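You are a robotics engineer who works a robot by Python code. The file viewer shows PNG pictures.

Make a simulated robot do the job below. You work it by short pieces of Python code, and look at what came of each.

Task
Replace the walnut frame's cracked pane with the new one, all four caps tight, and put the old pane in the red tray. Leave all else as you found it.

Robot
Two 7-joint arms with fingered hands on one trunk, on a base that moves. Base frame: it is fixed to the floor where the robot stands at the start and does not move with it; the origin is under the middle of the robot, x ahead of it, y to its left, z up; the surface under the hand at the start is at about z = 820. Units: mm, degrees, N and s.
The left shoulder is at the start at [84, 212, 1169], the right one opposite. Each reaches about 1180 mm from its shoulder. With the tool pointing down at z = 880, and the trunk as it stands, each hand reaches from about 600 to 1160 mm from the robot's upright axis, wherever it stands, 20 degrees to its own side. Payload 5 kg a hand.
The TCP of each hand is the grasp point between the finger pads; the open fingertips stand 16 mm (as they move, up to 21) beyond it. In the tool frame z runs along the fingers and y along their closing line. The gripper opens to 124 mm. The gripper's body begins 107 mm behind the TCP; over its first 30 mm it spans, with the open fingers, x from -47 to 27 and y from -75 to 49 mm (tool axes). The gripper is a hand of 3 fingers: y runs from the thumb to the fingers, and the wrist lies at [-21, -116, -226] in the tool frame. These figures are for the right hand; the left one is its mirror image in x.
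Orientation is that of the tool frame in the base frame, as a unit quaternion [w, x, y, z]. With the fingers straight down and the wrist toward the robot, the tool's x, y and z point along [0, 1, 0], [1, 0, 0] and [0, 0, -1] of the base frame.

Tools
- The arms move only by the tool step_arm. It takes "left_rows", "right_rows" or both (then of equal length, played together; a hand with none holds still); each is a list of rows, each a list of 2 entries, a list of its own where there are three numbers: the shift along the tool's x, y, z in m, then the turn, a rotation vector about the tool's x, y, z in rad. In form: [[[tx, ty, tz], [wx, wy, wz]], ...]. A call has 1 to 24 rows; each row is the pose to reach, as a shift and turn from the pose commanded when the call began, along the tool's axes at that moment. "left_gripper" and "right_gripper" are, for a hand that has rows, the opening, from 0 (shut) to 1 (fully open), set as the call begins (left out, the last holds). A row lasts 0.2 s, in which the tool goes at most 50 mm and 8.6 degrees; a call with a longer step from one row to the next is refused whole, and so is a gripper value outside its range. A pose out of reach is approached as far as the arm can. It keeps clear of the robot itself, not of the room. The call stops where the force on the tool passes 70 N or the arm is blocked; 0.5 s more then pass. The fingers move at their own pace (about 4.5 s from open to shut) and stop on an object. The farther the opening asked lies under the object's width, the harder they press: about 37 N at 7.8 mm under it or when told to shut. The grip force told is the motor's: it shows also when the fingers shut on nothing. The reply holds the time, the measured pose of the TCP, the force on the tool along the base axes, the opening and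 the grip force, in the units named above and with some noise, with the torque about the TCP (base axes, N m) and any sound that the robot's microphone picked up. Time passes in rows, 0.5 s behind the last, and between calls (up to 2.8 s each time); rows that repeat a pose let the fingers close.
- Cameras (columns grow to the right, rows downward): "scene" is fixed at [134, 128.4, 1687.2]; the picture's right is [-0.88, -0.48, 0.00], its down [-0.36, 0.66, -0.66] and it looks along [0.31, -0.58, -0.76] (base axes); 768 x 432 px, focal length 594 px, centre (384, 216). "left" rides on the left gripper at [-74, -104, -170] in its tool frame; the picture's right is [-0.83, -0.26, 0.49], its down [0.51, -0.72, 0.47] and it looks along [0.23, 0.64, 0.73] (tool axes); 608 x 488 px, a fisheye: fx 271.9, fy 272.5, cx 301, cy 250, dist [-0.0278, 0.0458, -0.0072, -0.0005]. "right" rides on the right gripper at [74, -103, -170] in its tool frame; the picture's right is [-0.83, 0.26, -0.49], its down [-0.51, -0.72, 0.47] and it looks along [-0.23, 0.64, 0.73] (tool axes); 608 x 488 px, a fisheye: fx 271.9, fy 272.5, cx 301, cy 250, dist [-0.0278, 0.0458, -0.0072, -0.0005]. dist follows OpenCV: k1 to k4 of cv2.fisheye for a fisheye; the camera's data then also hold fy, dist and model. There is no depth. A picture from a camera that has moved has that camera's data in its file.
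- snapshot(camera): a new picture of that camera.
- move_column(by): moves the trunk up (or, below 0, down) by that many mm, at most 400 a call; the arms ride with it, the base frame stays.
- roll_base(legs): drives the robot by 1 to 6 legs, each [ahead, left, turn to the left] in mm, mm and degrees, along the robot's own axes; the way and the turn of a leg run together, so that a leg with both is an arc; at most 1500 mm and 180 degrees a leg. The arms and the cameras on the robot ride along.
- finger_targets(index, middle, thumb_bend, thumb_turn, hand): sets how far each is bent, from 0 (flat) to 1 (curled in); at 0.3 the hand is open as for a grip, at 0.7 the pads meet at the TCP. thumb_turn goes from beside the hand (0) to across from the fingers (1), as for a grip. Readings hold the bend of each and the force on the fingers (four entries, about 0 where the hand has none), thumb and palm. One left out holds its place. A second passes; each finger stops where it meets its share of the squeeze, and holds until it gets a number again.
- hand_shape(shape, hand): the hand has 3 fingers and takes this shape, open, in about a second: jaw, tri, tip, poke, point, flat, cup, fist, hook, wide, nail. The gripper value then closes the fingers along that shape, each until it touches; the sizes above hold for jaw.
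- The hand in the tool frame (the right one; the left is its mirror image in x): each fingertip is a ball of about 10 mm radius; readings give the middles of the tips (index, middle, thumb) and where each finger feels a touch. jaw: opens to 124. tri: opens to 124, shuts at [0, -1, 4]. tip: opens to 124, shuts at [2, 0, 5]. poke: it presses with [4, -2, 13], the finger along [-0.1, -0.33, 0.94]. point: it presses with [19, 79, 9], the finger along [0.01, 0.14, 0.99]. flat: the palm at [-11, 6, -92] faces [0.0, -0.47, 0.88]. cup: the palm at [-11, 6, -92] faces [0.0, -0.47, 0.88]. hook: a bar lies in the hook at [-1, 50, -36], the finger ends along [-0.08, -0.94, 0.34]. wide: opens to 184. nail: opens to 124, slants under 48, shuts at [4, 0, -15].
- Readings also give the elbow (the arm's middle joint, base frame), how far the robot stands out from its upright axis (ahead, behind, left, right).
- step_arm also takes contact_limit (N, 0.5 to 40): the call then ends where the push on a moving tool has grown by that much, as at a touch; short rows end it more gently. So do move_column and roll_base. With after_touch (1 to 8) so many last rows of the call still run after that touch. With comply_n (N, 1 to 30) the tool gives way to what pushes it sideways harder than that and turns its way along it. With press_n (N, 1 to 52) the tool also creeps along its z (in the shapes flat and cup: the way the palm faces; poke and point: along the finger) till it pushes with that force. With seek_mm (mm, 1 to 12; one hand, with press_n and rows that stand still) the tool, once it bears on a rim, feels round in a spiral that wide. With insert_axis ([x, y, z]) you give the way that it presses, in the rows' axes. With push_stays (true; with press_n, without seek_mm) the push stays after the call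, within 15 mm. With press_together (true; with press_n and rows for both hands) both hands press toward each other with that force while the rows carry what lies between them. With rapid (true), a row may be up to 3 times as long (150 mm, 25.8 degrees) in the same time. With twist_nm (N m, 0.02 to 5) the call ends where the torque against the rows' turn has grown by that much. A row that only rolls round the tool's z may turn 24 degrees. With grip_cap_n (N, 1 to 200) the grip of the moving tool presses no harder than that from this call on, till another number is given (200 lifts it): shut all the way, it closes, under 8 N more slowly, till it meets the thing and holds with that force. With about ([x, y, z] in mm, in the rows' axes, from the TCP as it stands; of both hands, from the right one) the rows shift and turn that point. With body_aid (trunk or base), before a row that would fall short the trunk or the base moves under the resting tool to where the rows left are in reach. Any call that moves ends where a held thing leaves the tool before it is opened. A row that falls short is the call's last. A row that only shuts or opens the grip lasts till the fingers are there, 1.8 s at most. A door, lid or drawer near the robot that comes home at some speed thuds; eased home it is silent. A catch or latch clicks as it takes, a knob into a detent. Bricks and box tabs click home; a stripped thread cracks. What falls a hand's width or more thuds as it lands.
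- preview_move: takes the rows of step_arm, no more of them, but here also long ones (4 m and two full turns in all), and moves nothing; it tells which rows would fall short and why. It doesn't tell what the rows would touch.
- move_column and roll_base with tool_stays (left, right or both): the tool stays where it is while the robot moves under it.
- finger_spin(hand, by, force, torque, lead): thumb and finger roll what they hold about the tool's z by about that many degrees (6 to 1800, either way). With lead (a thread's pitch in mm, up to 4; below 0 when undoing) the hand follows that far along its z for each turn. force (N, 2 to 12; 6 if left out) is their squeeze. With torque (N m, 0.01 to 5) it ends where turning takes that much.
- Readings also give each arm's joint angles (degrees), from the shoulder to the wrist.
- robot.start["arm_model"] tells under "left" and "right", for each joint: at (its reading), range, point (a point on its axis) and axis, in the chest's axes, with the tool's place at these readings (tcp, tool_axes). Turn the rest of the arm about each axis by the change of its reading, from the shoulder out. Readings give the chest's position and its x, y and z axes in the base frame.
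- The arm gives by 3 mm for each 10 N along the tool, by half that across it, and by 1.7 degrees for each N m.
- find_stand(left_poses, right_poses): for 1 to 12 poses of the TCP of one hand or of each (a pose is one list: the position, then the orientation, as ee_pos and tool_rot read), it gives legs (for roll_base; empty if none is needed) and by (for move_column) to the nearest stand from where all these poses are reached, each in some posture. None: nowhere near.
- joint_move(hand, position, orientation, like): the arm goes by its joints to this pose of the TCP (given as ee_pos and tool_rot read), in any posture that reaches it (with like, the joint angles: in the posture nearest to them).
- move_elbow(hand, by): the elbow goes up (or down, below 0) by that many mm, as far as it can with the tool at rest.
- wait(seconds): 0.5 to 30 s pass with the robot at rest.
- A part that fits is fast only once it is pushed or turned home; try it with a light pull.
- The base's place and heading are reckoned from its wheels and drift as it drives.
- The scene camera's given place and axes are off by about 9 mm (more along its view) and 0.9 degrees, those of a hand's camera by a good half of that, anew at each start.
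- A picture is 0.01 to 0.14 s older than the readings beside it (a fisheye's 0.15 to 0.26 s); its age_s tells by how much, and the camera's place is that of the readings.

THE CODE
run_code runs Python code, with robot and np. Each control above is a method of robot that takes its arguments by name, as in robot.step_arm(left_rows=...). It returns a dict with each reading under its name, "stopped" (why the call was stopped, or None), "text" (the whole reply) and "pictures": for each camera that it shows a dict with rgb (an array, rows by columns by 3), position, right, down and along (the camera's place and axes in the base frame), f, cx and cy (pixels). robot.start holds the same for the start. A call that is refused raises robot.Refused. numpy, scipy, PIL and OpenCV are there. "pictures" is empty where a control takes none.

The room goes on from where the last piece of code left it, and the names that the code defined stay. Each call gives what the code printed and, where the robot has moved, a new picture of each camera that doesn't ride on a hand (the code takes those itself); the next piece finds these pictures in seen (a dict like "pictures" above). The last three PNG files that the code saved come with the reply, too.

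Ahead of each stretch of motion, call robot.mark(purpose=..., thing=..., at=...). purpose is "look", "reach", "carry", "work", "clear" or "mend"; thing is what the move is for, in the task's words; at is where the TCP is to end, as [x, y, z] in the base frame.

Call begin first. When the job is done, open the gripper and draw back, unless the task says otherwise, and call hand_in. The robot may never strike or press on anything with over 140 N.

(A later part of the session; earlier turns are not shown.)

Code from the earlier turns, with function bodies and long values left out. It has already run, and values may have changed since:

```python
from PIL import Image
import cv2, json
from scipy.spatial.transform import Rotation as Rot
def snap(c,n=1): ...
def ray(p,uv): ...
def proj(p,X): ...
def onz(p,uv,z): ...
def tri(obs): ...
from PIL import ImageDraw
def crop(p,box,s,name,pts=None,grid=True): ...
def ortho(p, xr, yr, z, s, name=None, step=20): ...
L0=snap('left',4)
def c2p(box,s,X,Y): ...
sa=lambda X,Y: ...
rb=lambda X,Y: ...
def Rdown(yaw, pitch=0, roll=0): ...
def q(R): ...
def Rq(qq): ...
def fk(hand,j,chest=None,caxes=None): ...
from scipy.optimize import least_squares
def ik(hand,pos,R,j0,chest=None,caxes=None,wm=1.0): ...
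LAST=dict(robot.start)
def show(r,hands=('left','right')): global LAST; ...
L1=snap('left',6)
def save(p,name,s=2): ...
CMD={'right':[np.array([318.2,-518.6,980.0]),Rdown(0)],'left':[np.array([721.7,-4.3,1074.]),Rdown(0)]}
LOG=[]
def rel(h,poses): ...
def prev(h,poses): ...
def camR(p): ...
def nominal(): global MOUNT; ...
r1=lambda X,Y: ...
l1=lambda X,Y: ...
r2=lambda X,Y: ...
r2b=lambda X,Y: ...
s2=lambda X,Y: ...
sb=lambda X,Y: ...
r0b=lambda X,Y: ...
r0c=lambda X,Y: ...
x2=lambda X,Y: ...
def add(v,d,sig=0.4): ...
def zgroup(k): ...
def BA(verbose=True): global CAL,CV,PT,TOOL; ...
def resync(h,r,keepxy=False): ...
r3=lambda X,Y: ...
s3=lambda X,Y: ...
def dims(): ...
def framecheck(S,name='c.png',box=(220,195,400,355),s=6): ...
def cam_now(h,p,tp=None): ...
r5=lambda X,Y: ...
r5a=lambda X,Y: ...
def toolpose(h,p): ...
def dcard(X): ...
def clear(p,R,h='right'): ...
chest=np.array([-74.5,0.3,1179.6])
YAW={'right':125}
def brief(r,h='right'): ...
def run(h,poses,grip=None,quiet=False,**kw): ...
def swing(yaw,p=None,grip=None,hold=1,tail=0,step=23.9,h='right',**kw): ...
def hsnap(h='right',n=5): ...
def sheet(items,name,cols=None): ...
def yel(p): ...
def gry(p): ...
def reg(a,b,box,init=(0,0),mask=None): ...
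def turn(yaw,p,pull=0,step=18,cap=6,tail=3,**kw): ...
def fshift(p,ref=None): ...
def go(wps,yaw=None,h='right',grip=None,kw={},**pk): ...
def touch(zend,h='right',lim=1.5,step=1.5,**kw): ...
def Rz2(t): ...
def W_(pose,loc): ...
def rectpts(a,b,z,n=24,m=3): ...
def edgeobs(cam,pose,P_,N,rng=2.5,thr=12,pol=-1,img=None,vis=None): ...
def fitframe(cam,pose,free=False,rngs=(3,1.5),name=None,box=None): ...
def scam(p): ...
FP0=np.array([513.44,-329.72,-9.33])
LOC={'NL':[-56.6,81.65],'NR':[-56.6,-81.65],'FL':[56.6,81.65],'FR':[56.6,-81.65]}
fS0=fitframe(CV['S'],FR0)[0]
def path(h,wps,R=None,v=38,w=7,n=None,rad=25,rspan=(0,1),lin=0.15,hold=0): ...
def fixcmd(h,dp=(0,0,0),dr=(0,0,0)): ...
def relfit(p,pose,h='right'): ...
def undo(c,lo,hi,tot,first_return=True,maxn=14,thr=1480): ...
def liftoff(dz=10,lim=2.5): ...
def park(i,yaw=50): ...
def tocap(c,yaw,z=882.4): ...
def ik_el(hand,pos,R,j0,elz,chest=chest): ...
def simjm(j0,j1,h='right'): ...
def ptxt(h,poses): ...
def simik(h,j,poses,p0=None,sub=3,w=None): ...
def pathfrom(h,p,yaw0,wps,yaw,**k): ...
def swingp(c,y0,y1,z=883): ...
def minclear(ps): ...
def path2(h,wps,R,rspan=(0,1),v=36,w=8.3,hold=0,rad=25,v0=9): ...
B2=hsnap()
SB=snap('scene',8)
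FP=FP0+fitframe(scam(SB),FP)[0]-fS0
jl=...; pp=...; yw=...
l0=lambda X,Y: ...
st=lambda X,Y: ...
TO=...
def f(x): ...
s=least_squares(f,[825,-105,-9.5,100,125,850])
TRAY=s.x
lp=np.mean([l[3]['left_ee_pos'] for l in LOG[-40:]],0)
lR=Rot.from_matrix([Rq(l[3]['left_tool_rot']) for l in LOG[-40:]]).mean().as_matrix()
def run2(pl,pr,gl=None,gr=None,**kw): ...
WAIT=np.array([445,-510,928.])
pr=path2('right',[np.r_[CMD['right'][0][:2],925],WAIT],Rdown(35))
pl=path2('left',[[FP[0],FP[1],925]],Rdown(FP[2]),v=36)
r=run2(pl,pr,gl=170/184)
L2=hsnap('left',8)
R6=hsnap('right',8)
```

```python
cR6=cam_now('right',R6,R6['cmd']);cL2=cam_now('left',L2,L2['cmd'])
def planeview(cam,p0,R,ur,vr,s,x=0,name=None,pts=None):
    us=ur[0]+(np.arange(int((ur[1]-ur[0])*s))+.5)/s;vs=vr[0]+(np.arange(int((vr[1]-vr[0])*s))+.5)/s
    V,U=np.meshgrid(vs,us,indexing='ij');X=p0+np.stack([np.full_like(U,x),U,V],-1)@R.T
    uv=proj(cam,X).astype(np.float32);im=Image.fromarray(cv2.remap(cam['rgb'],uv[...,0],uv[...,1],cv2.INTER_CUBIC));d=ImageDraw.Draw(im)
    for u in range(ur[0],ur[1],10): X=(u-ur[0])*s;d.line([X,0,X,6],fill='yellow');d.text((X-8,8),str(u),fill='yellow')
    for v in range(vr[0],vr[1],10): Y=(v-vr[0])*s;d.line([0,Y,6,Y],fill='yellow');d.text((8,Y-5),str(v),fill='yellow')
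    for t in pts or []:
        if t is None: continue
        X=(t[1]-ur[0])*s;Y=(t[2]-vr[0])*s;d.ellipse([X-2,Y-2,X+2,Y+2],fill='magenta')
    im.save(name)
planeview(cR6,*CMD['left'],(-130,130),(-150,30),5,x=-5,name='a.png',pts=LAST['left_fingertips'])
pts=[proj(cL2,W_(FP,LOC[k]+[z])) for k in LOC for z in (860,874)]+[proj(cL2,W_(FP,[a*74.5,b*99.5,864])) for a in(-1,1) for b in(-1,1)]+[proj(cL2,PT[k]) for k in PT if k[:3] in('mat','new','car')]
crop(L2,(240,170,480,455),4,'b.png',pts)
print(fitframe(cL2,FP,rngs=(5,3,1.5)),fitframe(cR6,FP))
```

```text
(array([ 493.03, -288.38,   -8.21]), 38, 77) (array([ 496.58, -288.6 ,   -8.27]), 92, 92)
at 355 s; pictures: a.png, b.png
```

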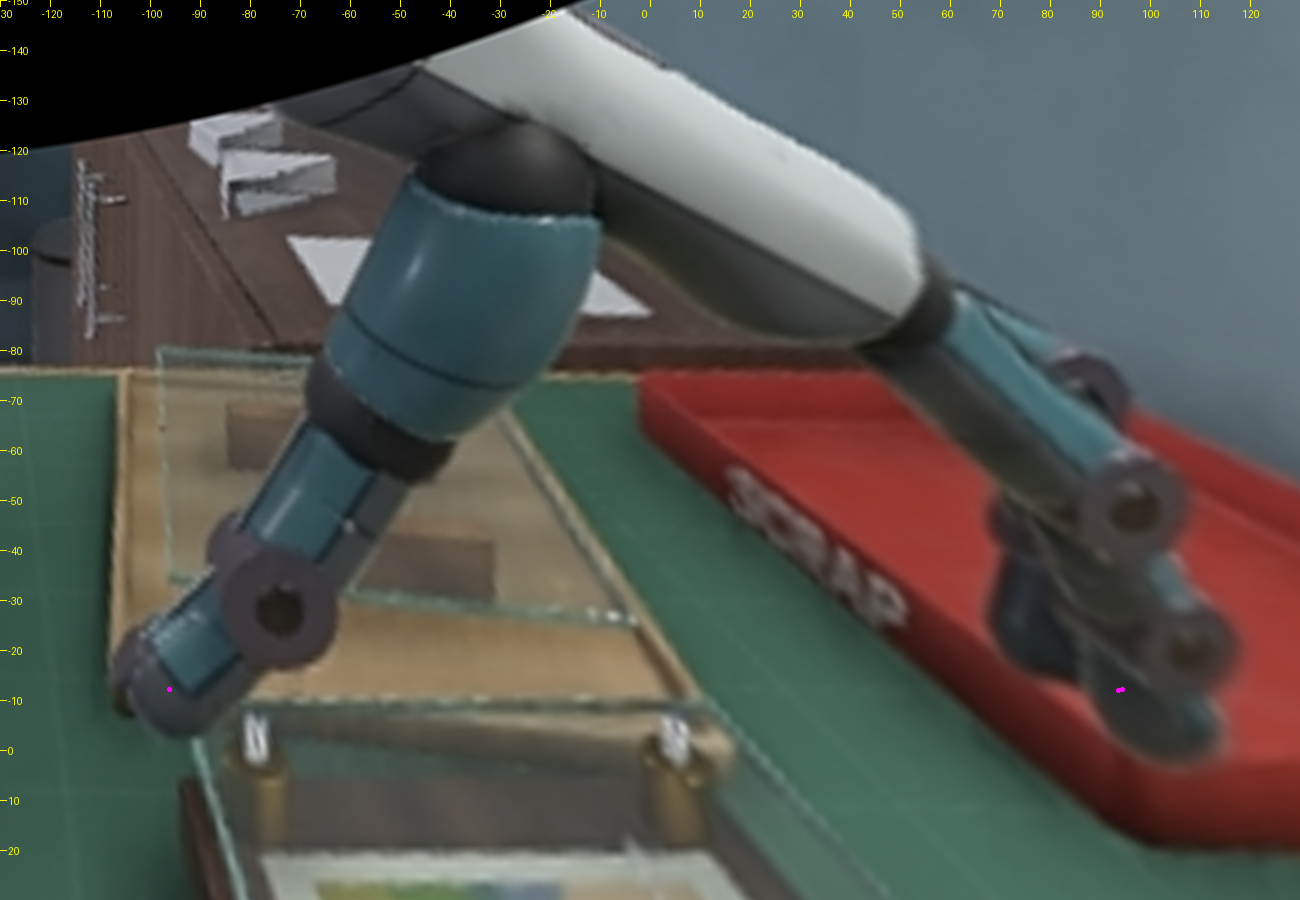

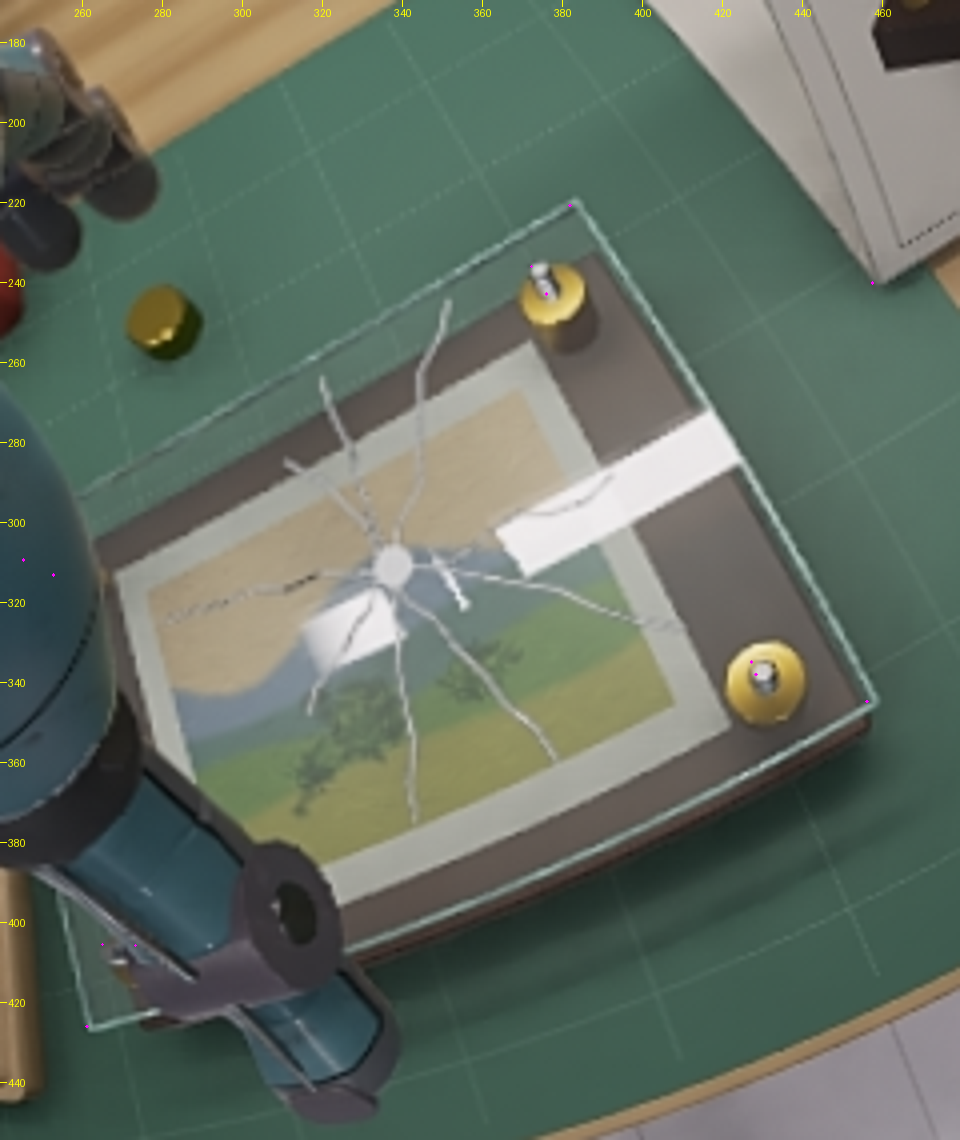

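```python
Rl=Rdown(FP[2]);gp=np.r_[FP[:2],858.0]+Rl@np.array([-2,0,0])
r=go([gp],h='left',v=22)
if not r['stopped'] and max(r['left_finger forces'])<1.5:
    r=run('left',[(gp,Rl)]*4,grip=0,grip_cap_n=10)
L3=hsnap('left',6);R7=hsnap('right',6)
planeview(cam_now('right',R7,R7['cmd']),*CMD['left'],(-130,130),(-110,50),5,x=-5,name='a.png',pts=LAST['left_fingertips']+list(LAST.get('left_touch') or []))
save(L3,'b.png');print(LAST['left_bend'],LAST['left_grasp_force'])
```

```text
t 356.5 pos [495.3, -290.1, 858.4] d [ 0.2 -0.4  0.4] dr [ 0.2 -0.  -0.1] F [0.1, 0.3, 0.2] T [-0.02, 0.0, 0.0] w 169.7 ff [0.0, 0.0, 0.0, 0.0, 0.0, 0.0] 
    tips [[-7.8, 93.7, -12.0], [15.8, 94.4, -12.2], [0.9, -96.1, -12.2]] touch None j [105.0, 1.0, -84.0, 100.0, 37.0, -96.0, 84.0] []
t 358.7 pos [495.4, -290.3, 858.9] d [ 0.3 -0.6  0.9] dr [ 0.2 -0.  -0.1] F [-0.01, 0.03, 0.49] T [0.0, 0.02, 0.04] w 145.7 ff [5.4, 4.1, 0.1, 0.0, 8.7, 0.0] 
    tips [[-8.5, 80.6, -2.8], [15.1, 81.3, 0.3], [-0.2, -84.8, -5.0]] touch [[-9.0, 74.1, -6.1], [16.0, 73.5, -1.3], [0.0, -76.0, -5.9]] j [105.0, 1.0, -84.0, 100.0, 37.0, -96.0, 84.0] []
[0.27, 0.26, 0.0, 1.0] 9.9
at 359 s; pictures: scene, a.png, b.png
```

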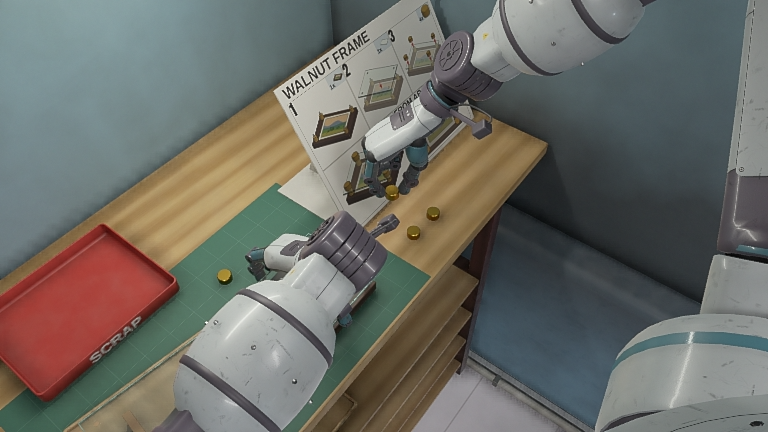

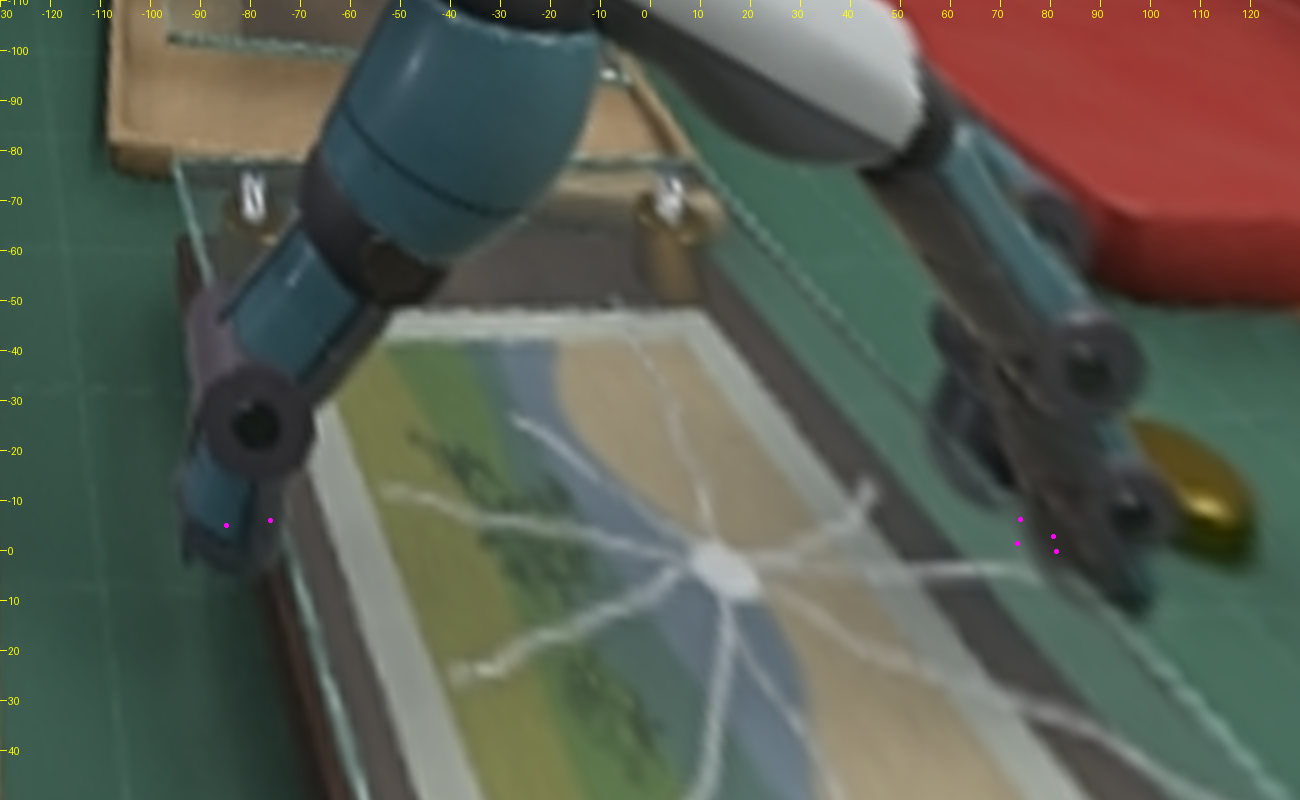

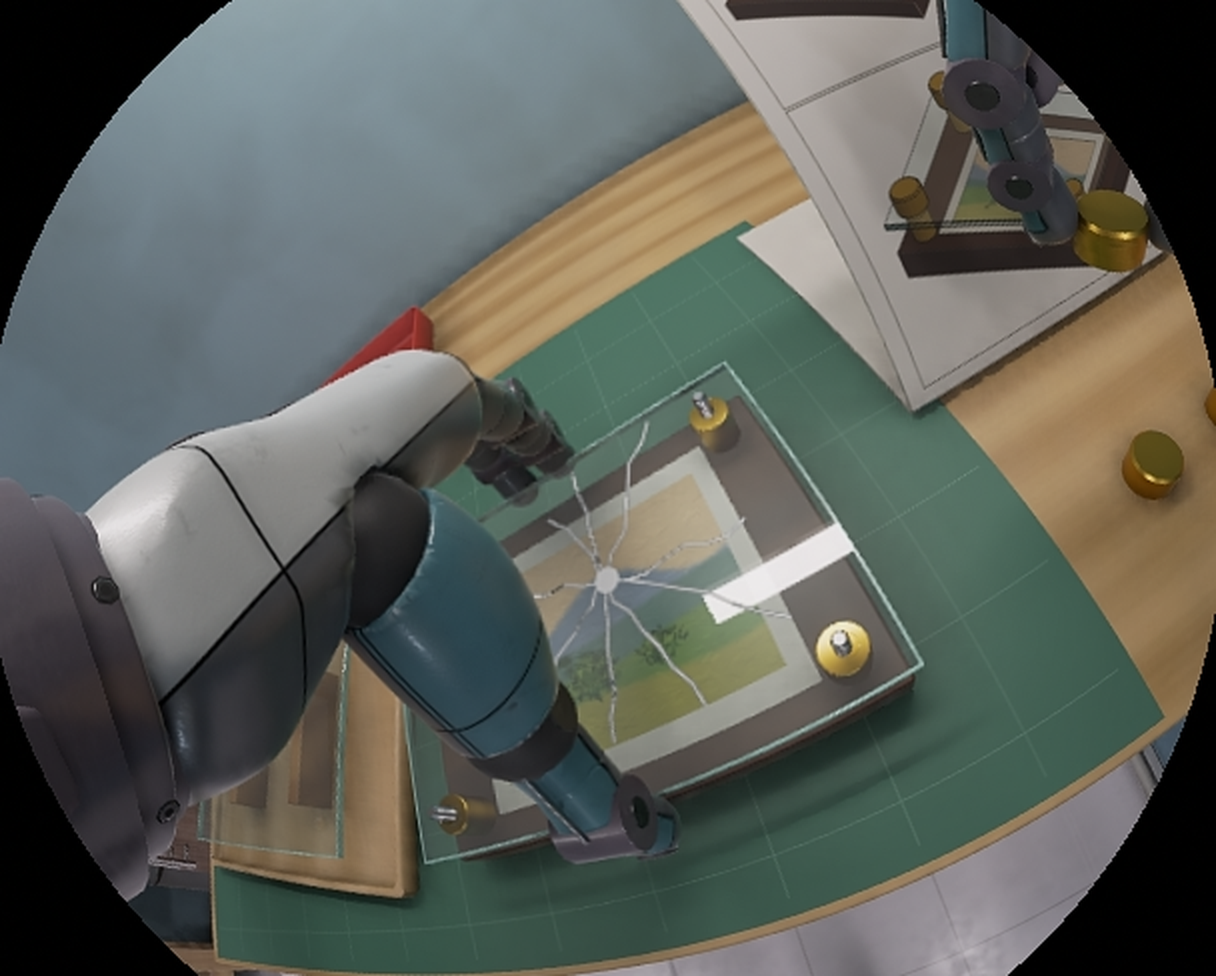

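```python
robot.mark(purpose='carry',thing='cracked pane',at=[825,-112,836])
r=run('left',[(gp+[0,0,d],Rl) for d in (1.5,4,7,10,14,18,23,28)],contact_limit=6)
L4=hsnap('left',6);R8=hsnap('right',6)
planeview(cam_now('right',R8,R8['cmd']),*CMD['left'],(-130,160),(-110,90),4,x=-5,name='a.png',pts=LAST['left_fingertips']+list(LAST.get('left_touch') or []))
sheet([(L3,(195,170,475,445),2,None),(L4,(195,170,475,445),2,None)],'b.png')
for b in [(352,176,374,192),(448,322,468,340),(205,420,225,438)]: print(reg(gry(L3),gry(L4),b))
```

```text
t 360.7 pos [495.0, -290.8, 886.4] d [-0.1 -1.1  0.4] dr [ 0.2 -0.  -0.1] F [0.1, -0.8, -2.0] T [-0.03, -0.01, 0.0] w 145.6 ff [5.4, 4.0, 0.0, 0.0, 9.1, 0.0] 
    tips [[-8.5, 80.6, -2.8], [15.1, 81.3, 0.3], [-0.2, -84.8, -5.0]] touch [[-9.3, 72.6, -5.0], [16.4, 73.2, -2.3], [0.5, -76.6, -5.1]] j [106.0, 1.0, -82.0, 101.0, 38.0, -98.0, 83.0] []
[1.   1.88]
[0.03 2.35]
[-14.57   0.36]
at 361 s; pictures: scene, a.png, b.png
```

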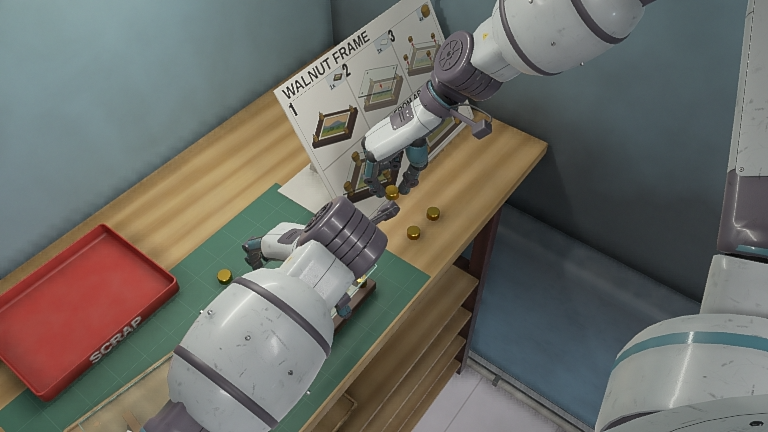

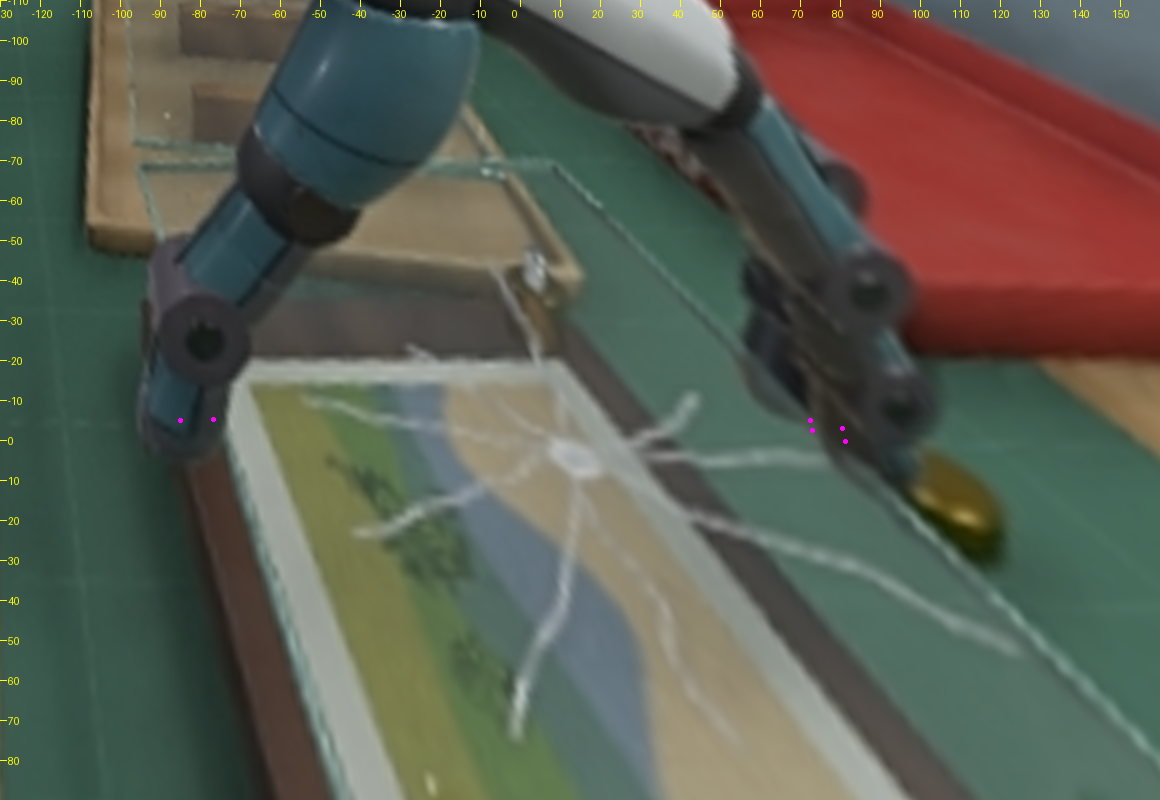

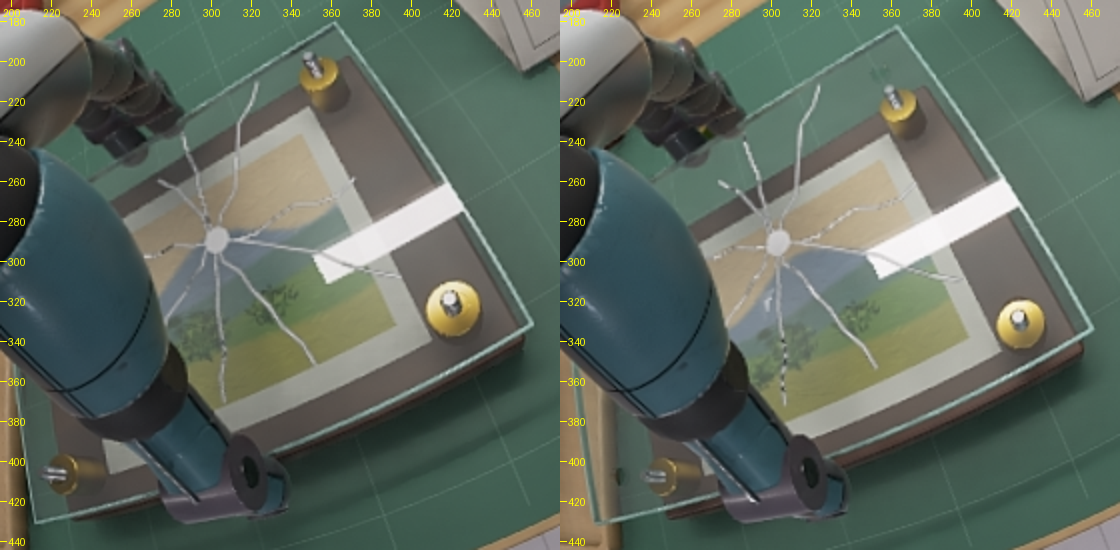

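```python
tp_=np.r_[TRAY[:2],872]+Rdown(TRAY[2])@np.array([-2,1.2,0])
ps=path2('left',[[520,-276,905],np.r_[tp_[:2],900],tp_],Rdown(TRAY[2]),v=32,v0=6);t=ptxt('left',ps);print(len(ps),t)
if t.startswith('every'):
    r=run('left',ps);YAW['left']=TRAY[2]
L5=hsnap('left',8);R9=hsnap('right',8);S9=snap('scene',8)
save(L5,'a.png');crop(R9,(140,100,310,250),7,'b.png');crop(L4,(195,170,475,445),4,'c.png')
```

```text
16 every row is in reach
t 364.4 pos [827.4, -112.9, 872.5] d [ 1.7 -0.7  0.5] dr [ 0.1  0.1 -0.1] F [-0.2, 0.5, -2.0] T [0.03, -0.02, 0.0] w 145.7 ff [6.3, 5.9, 0.0, 0.0, 12.2, 0.0] 
    tips [[-8.6, 81.7, -3.5], [14.6, 80.6, -0.1], [-0.3, -84.2, -5.3]] touch [[-9.0, 74.1, -5.6], [14.9, 73.8, -1.7], [0.2, -76.2, -5.6]] j [109.0, 8.0, -76.0, 62.0, 48.0, -67.0, 45.0] []
at 364 s; pictures: scene, a.png, b.png, c.png
```

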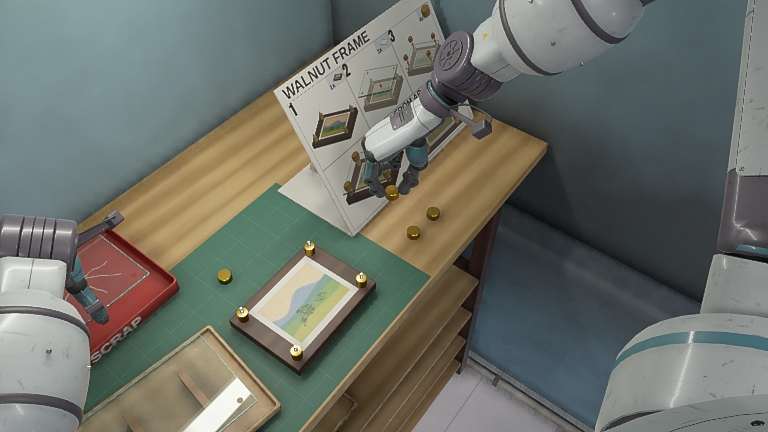

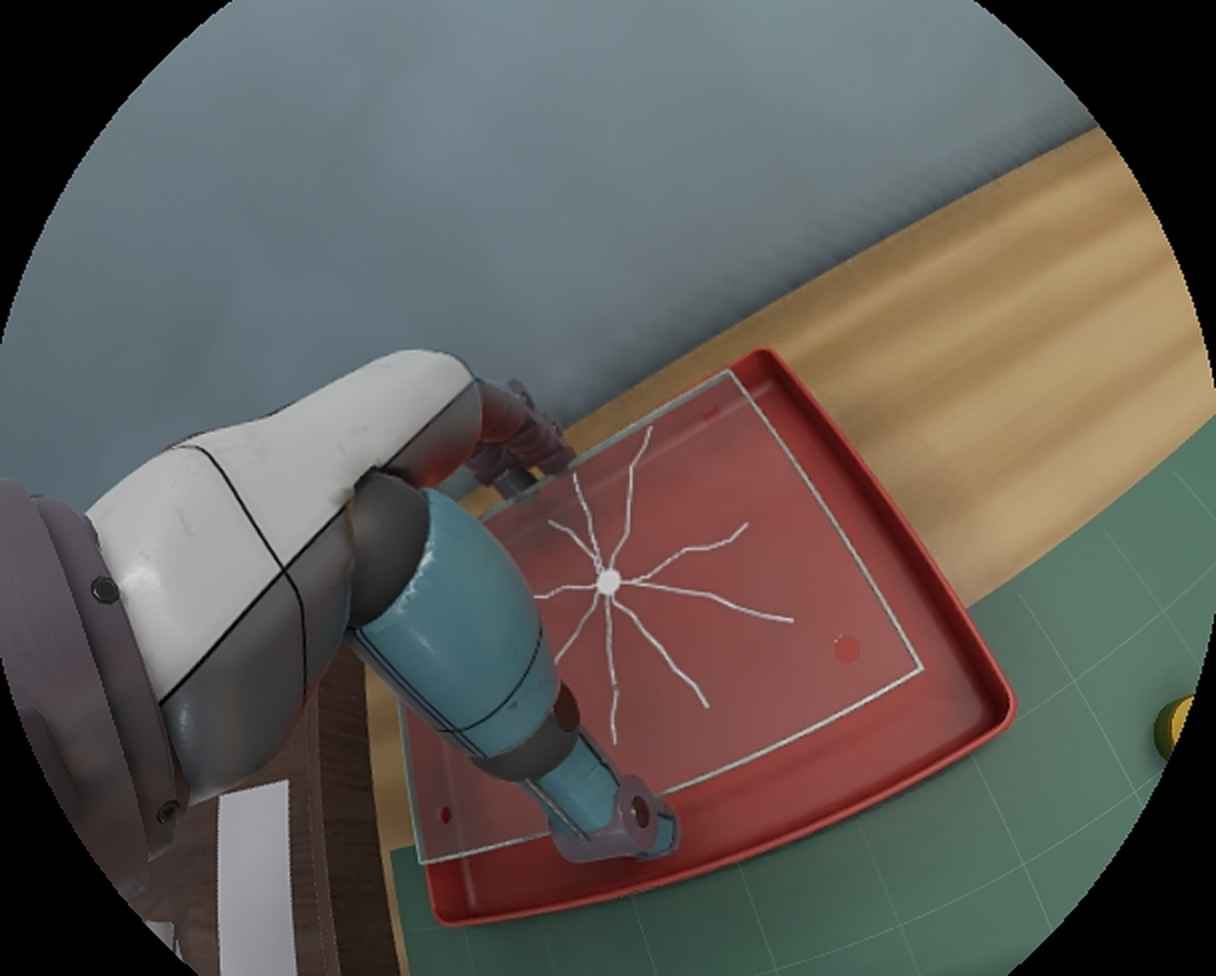

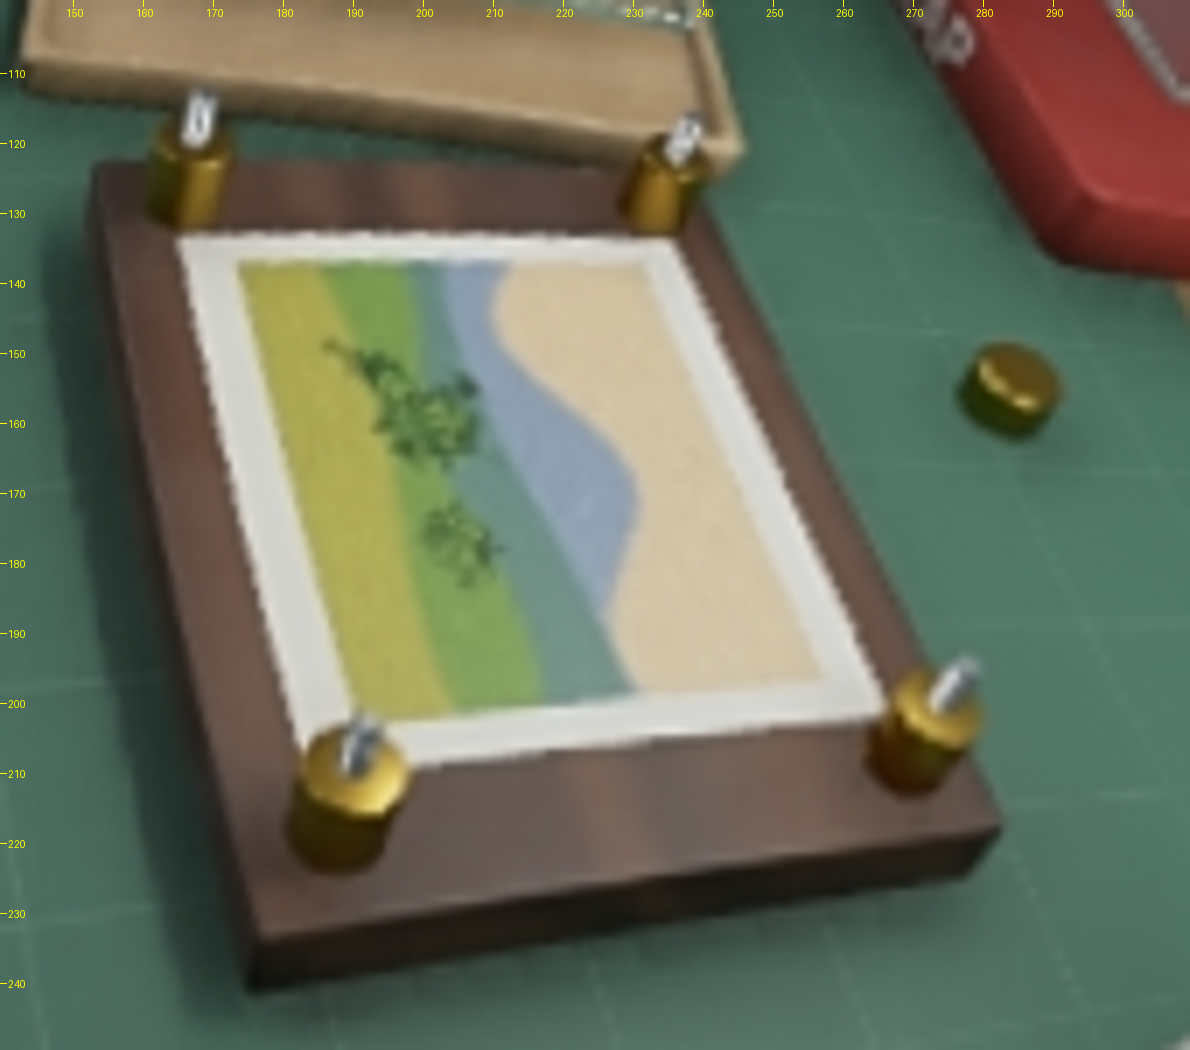

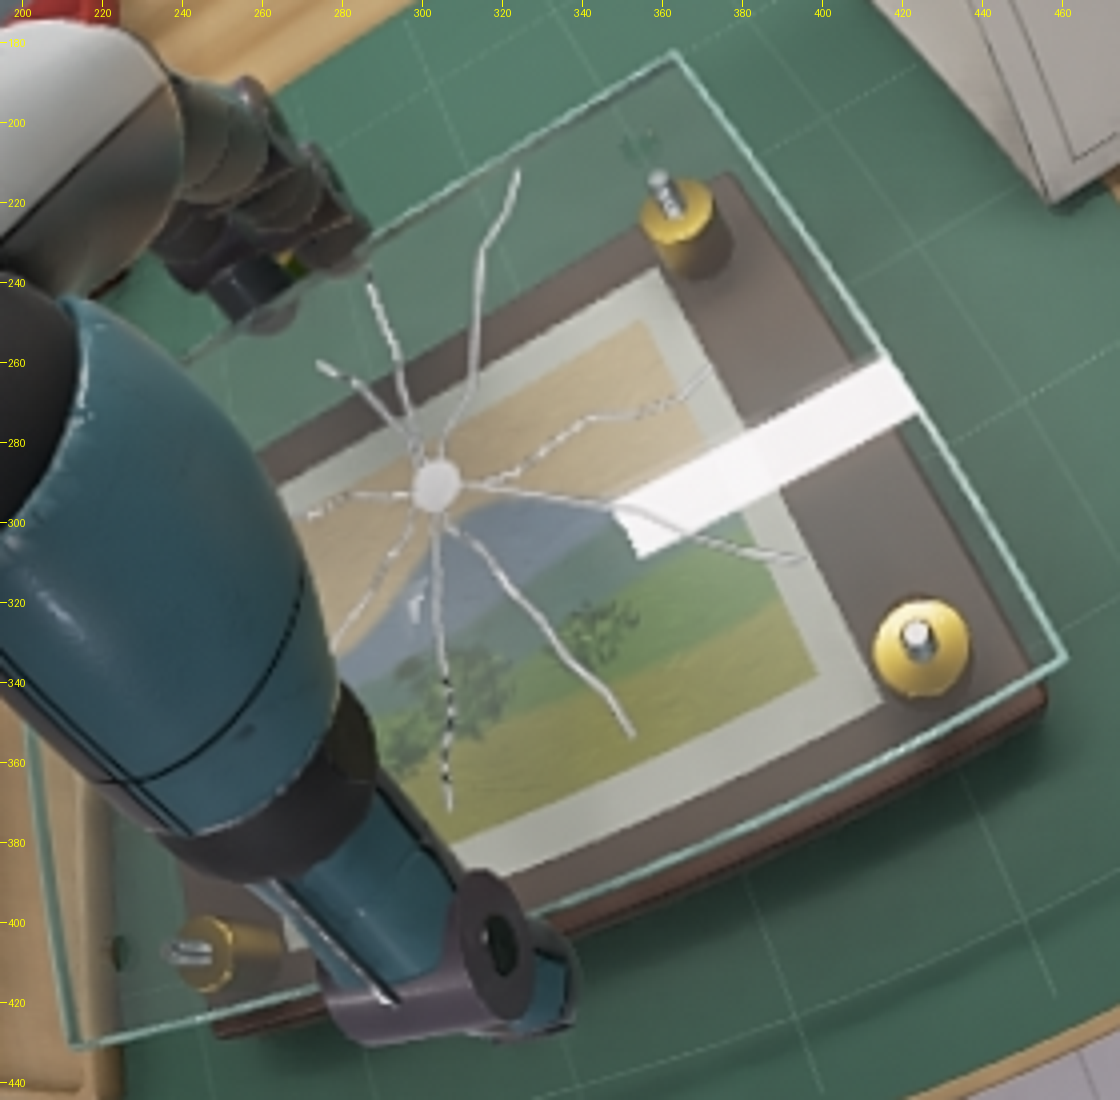

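```python
crop(L5,(185,165,520,475),4,'a.png');crop(L3,(195,100,595,445),3,'b.png');crop(S9,(220,230,390,380),7,'c.png')
```

```text
at 364 s; pictures: a.png, b.png, c.png
```

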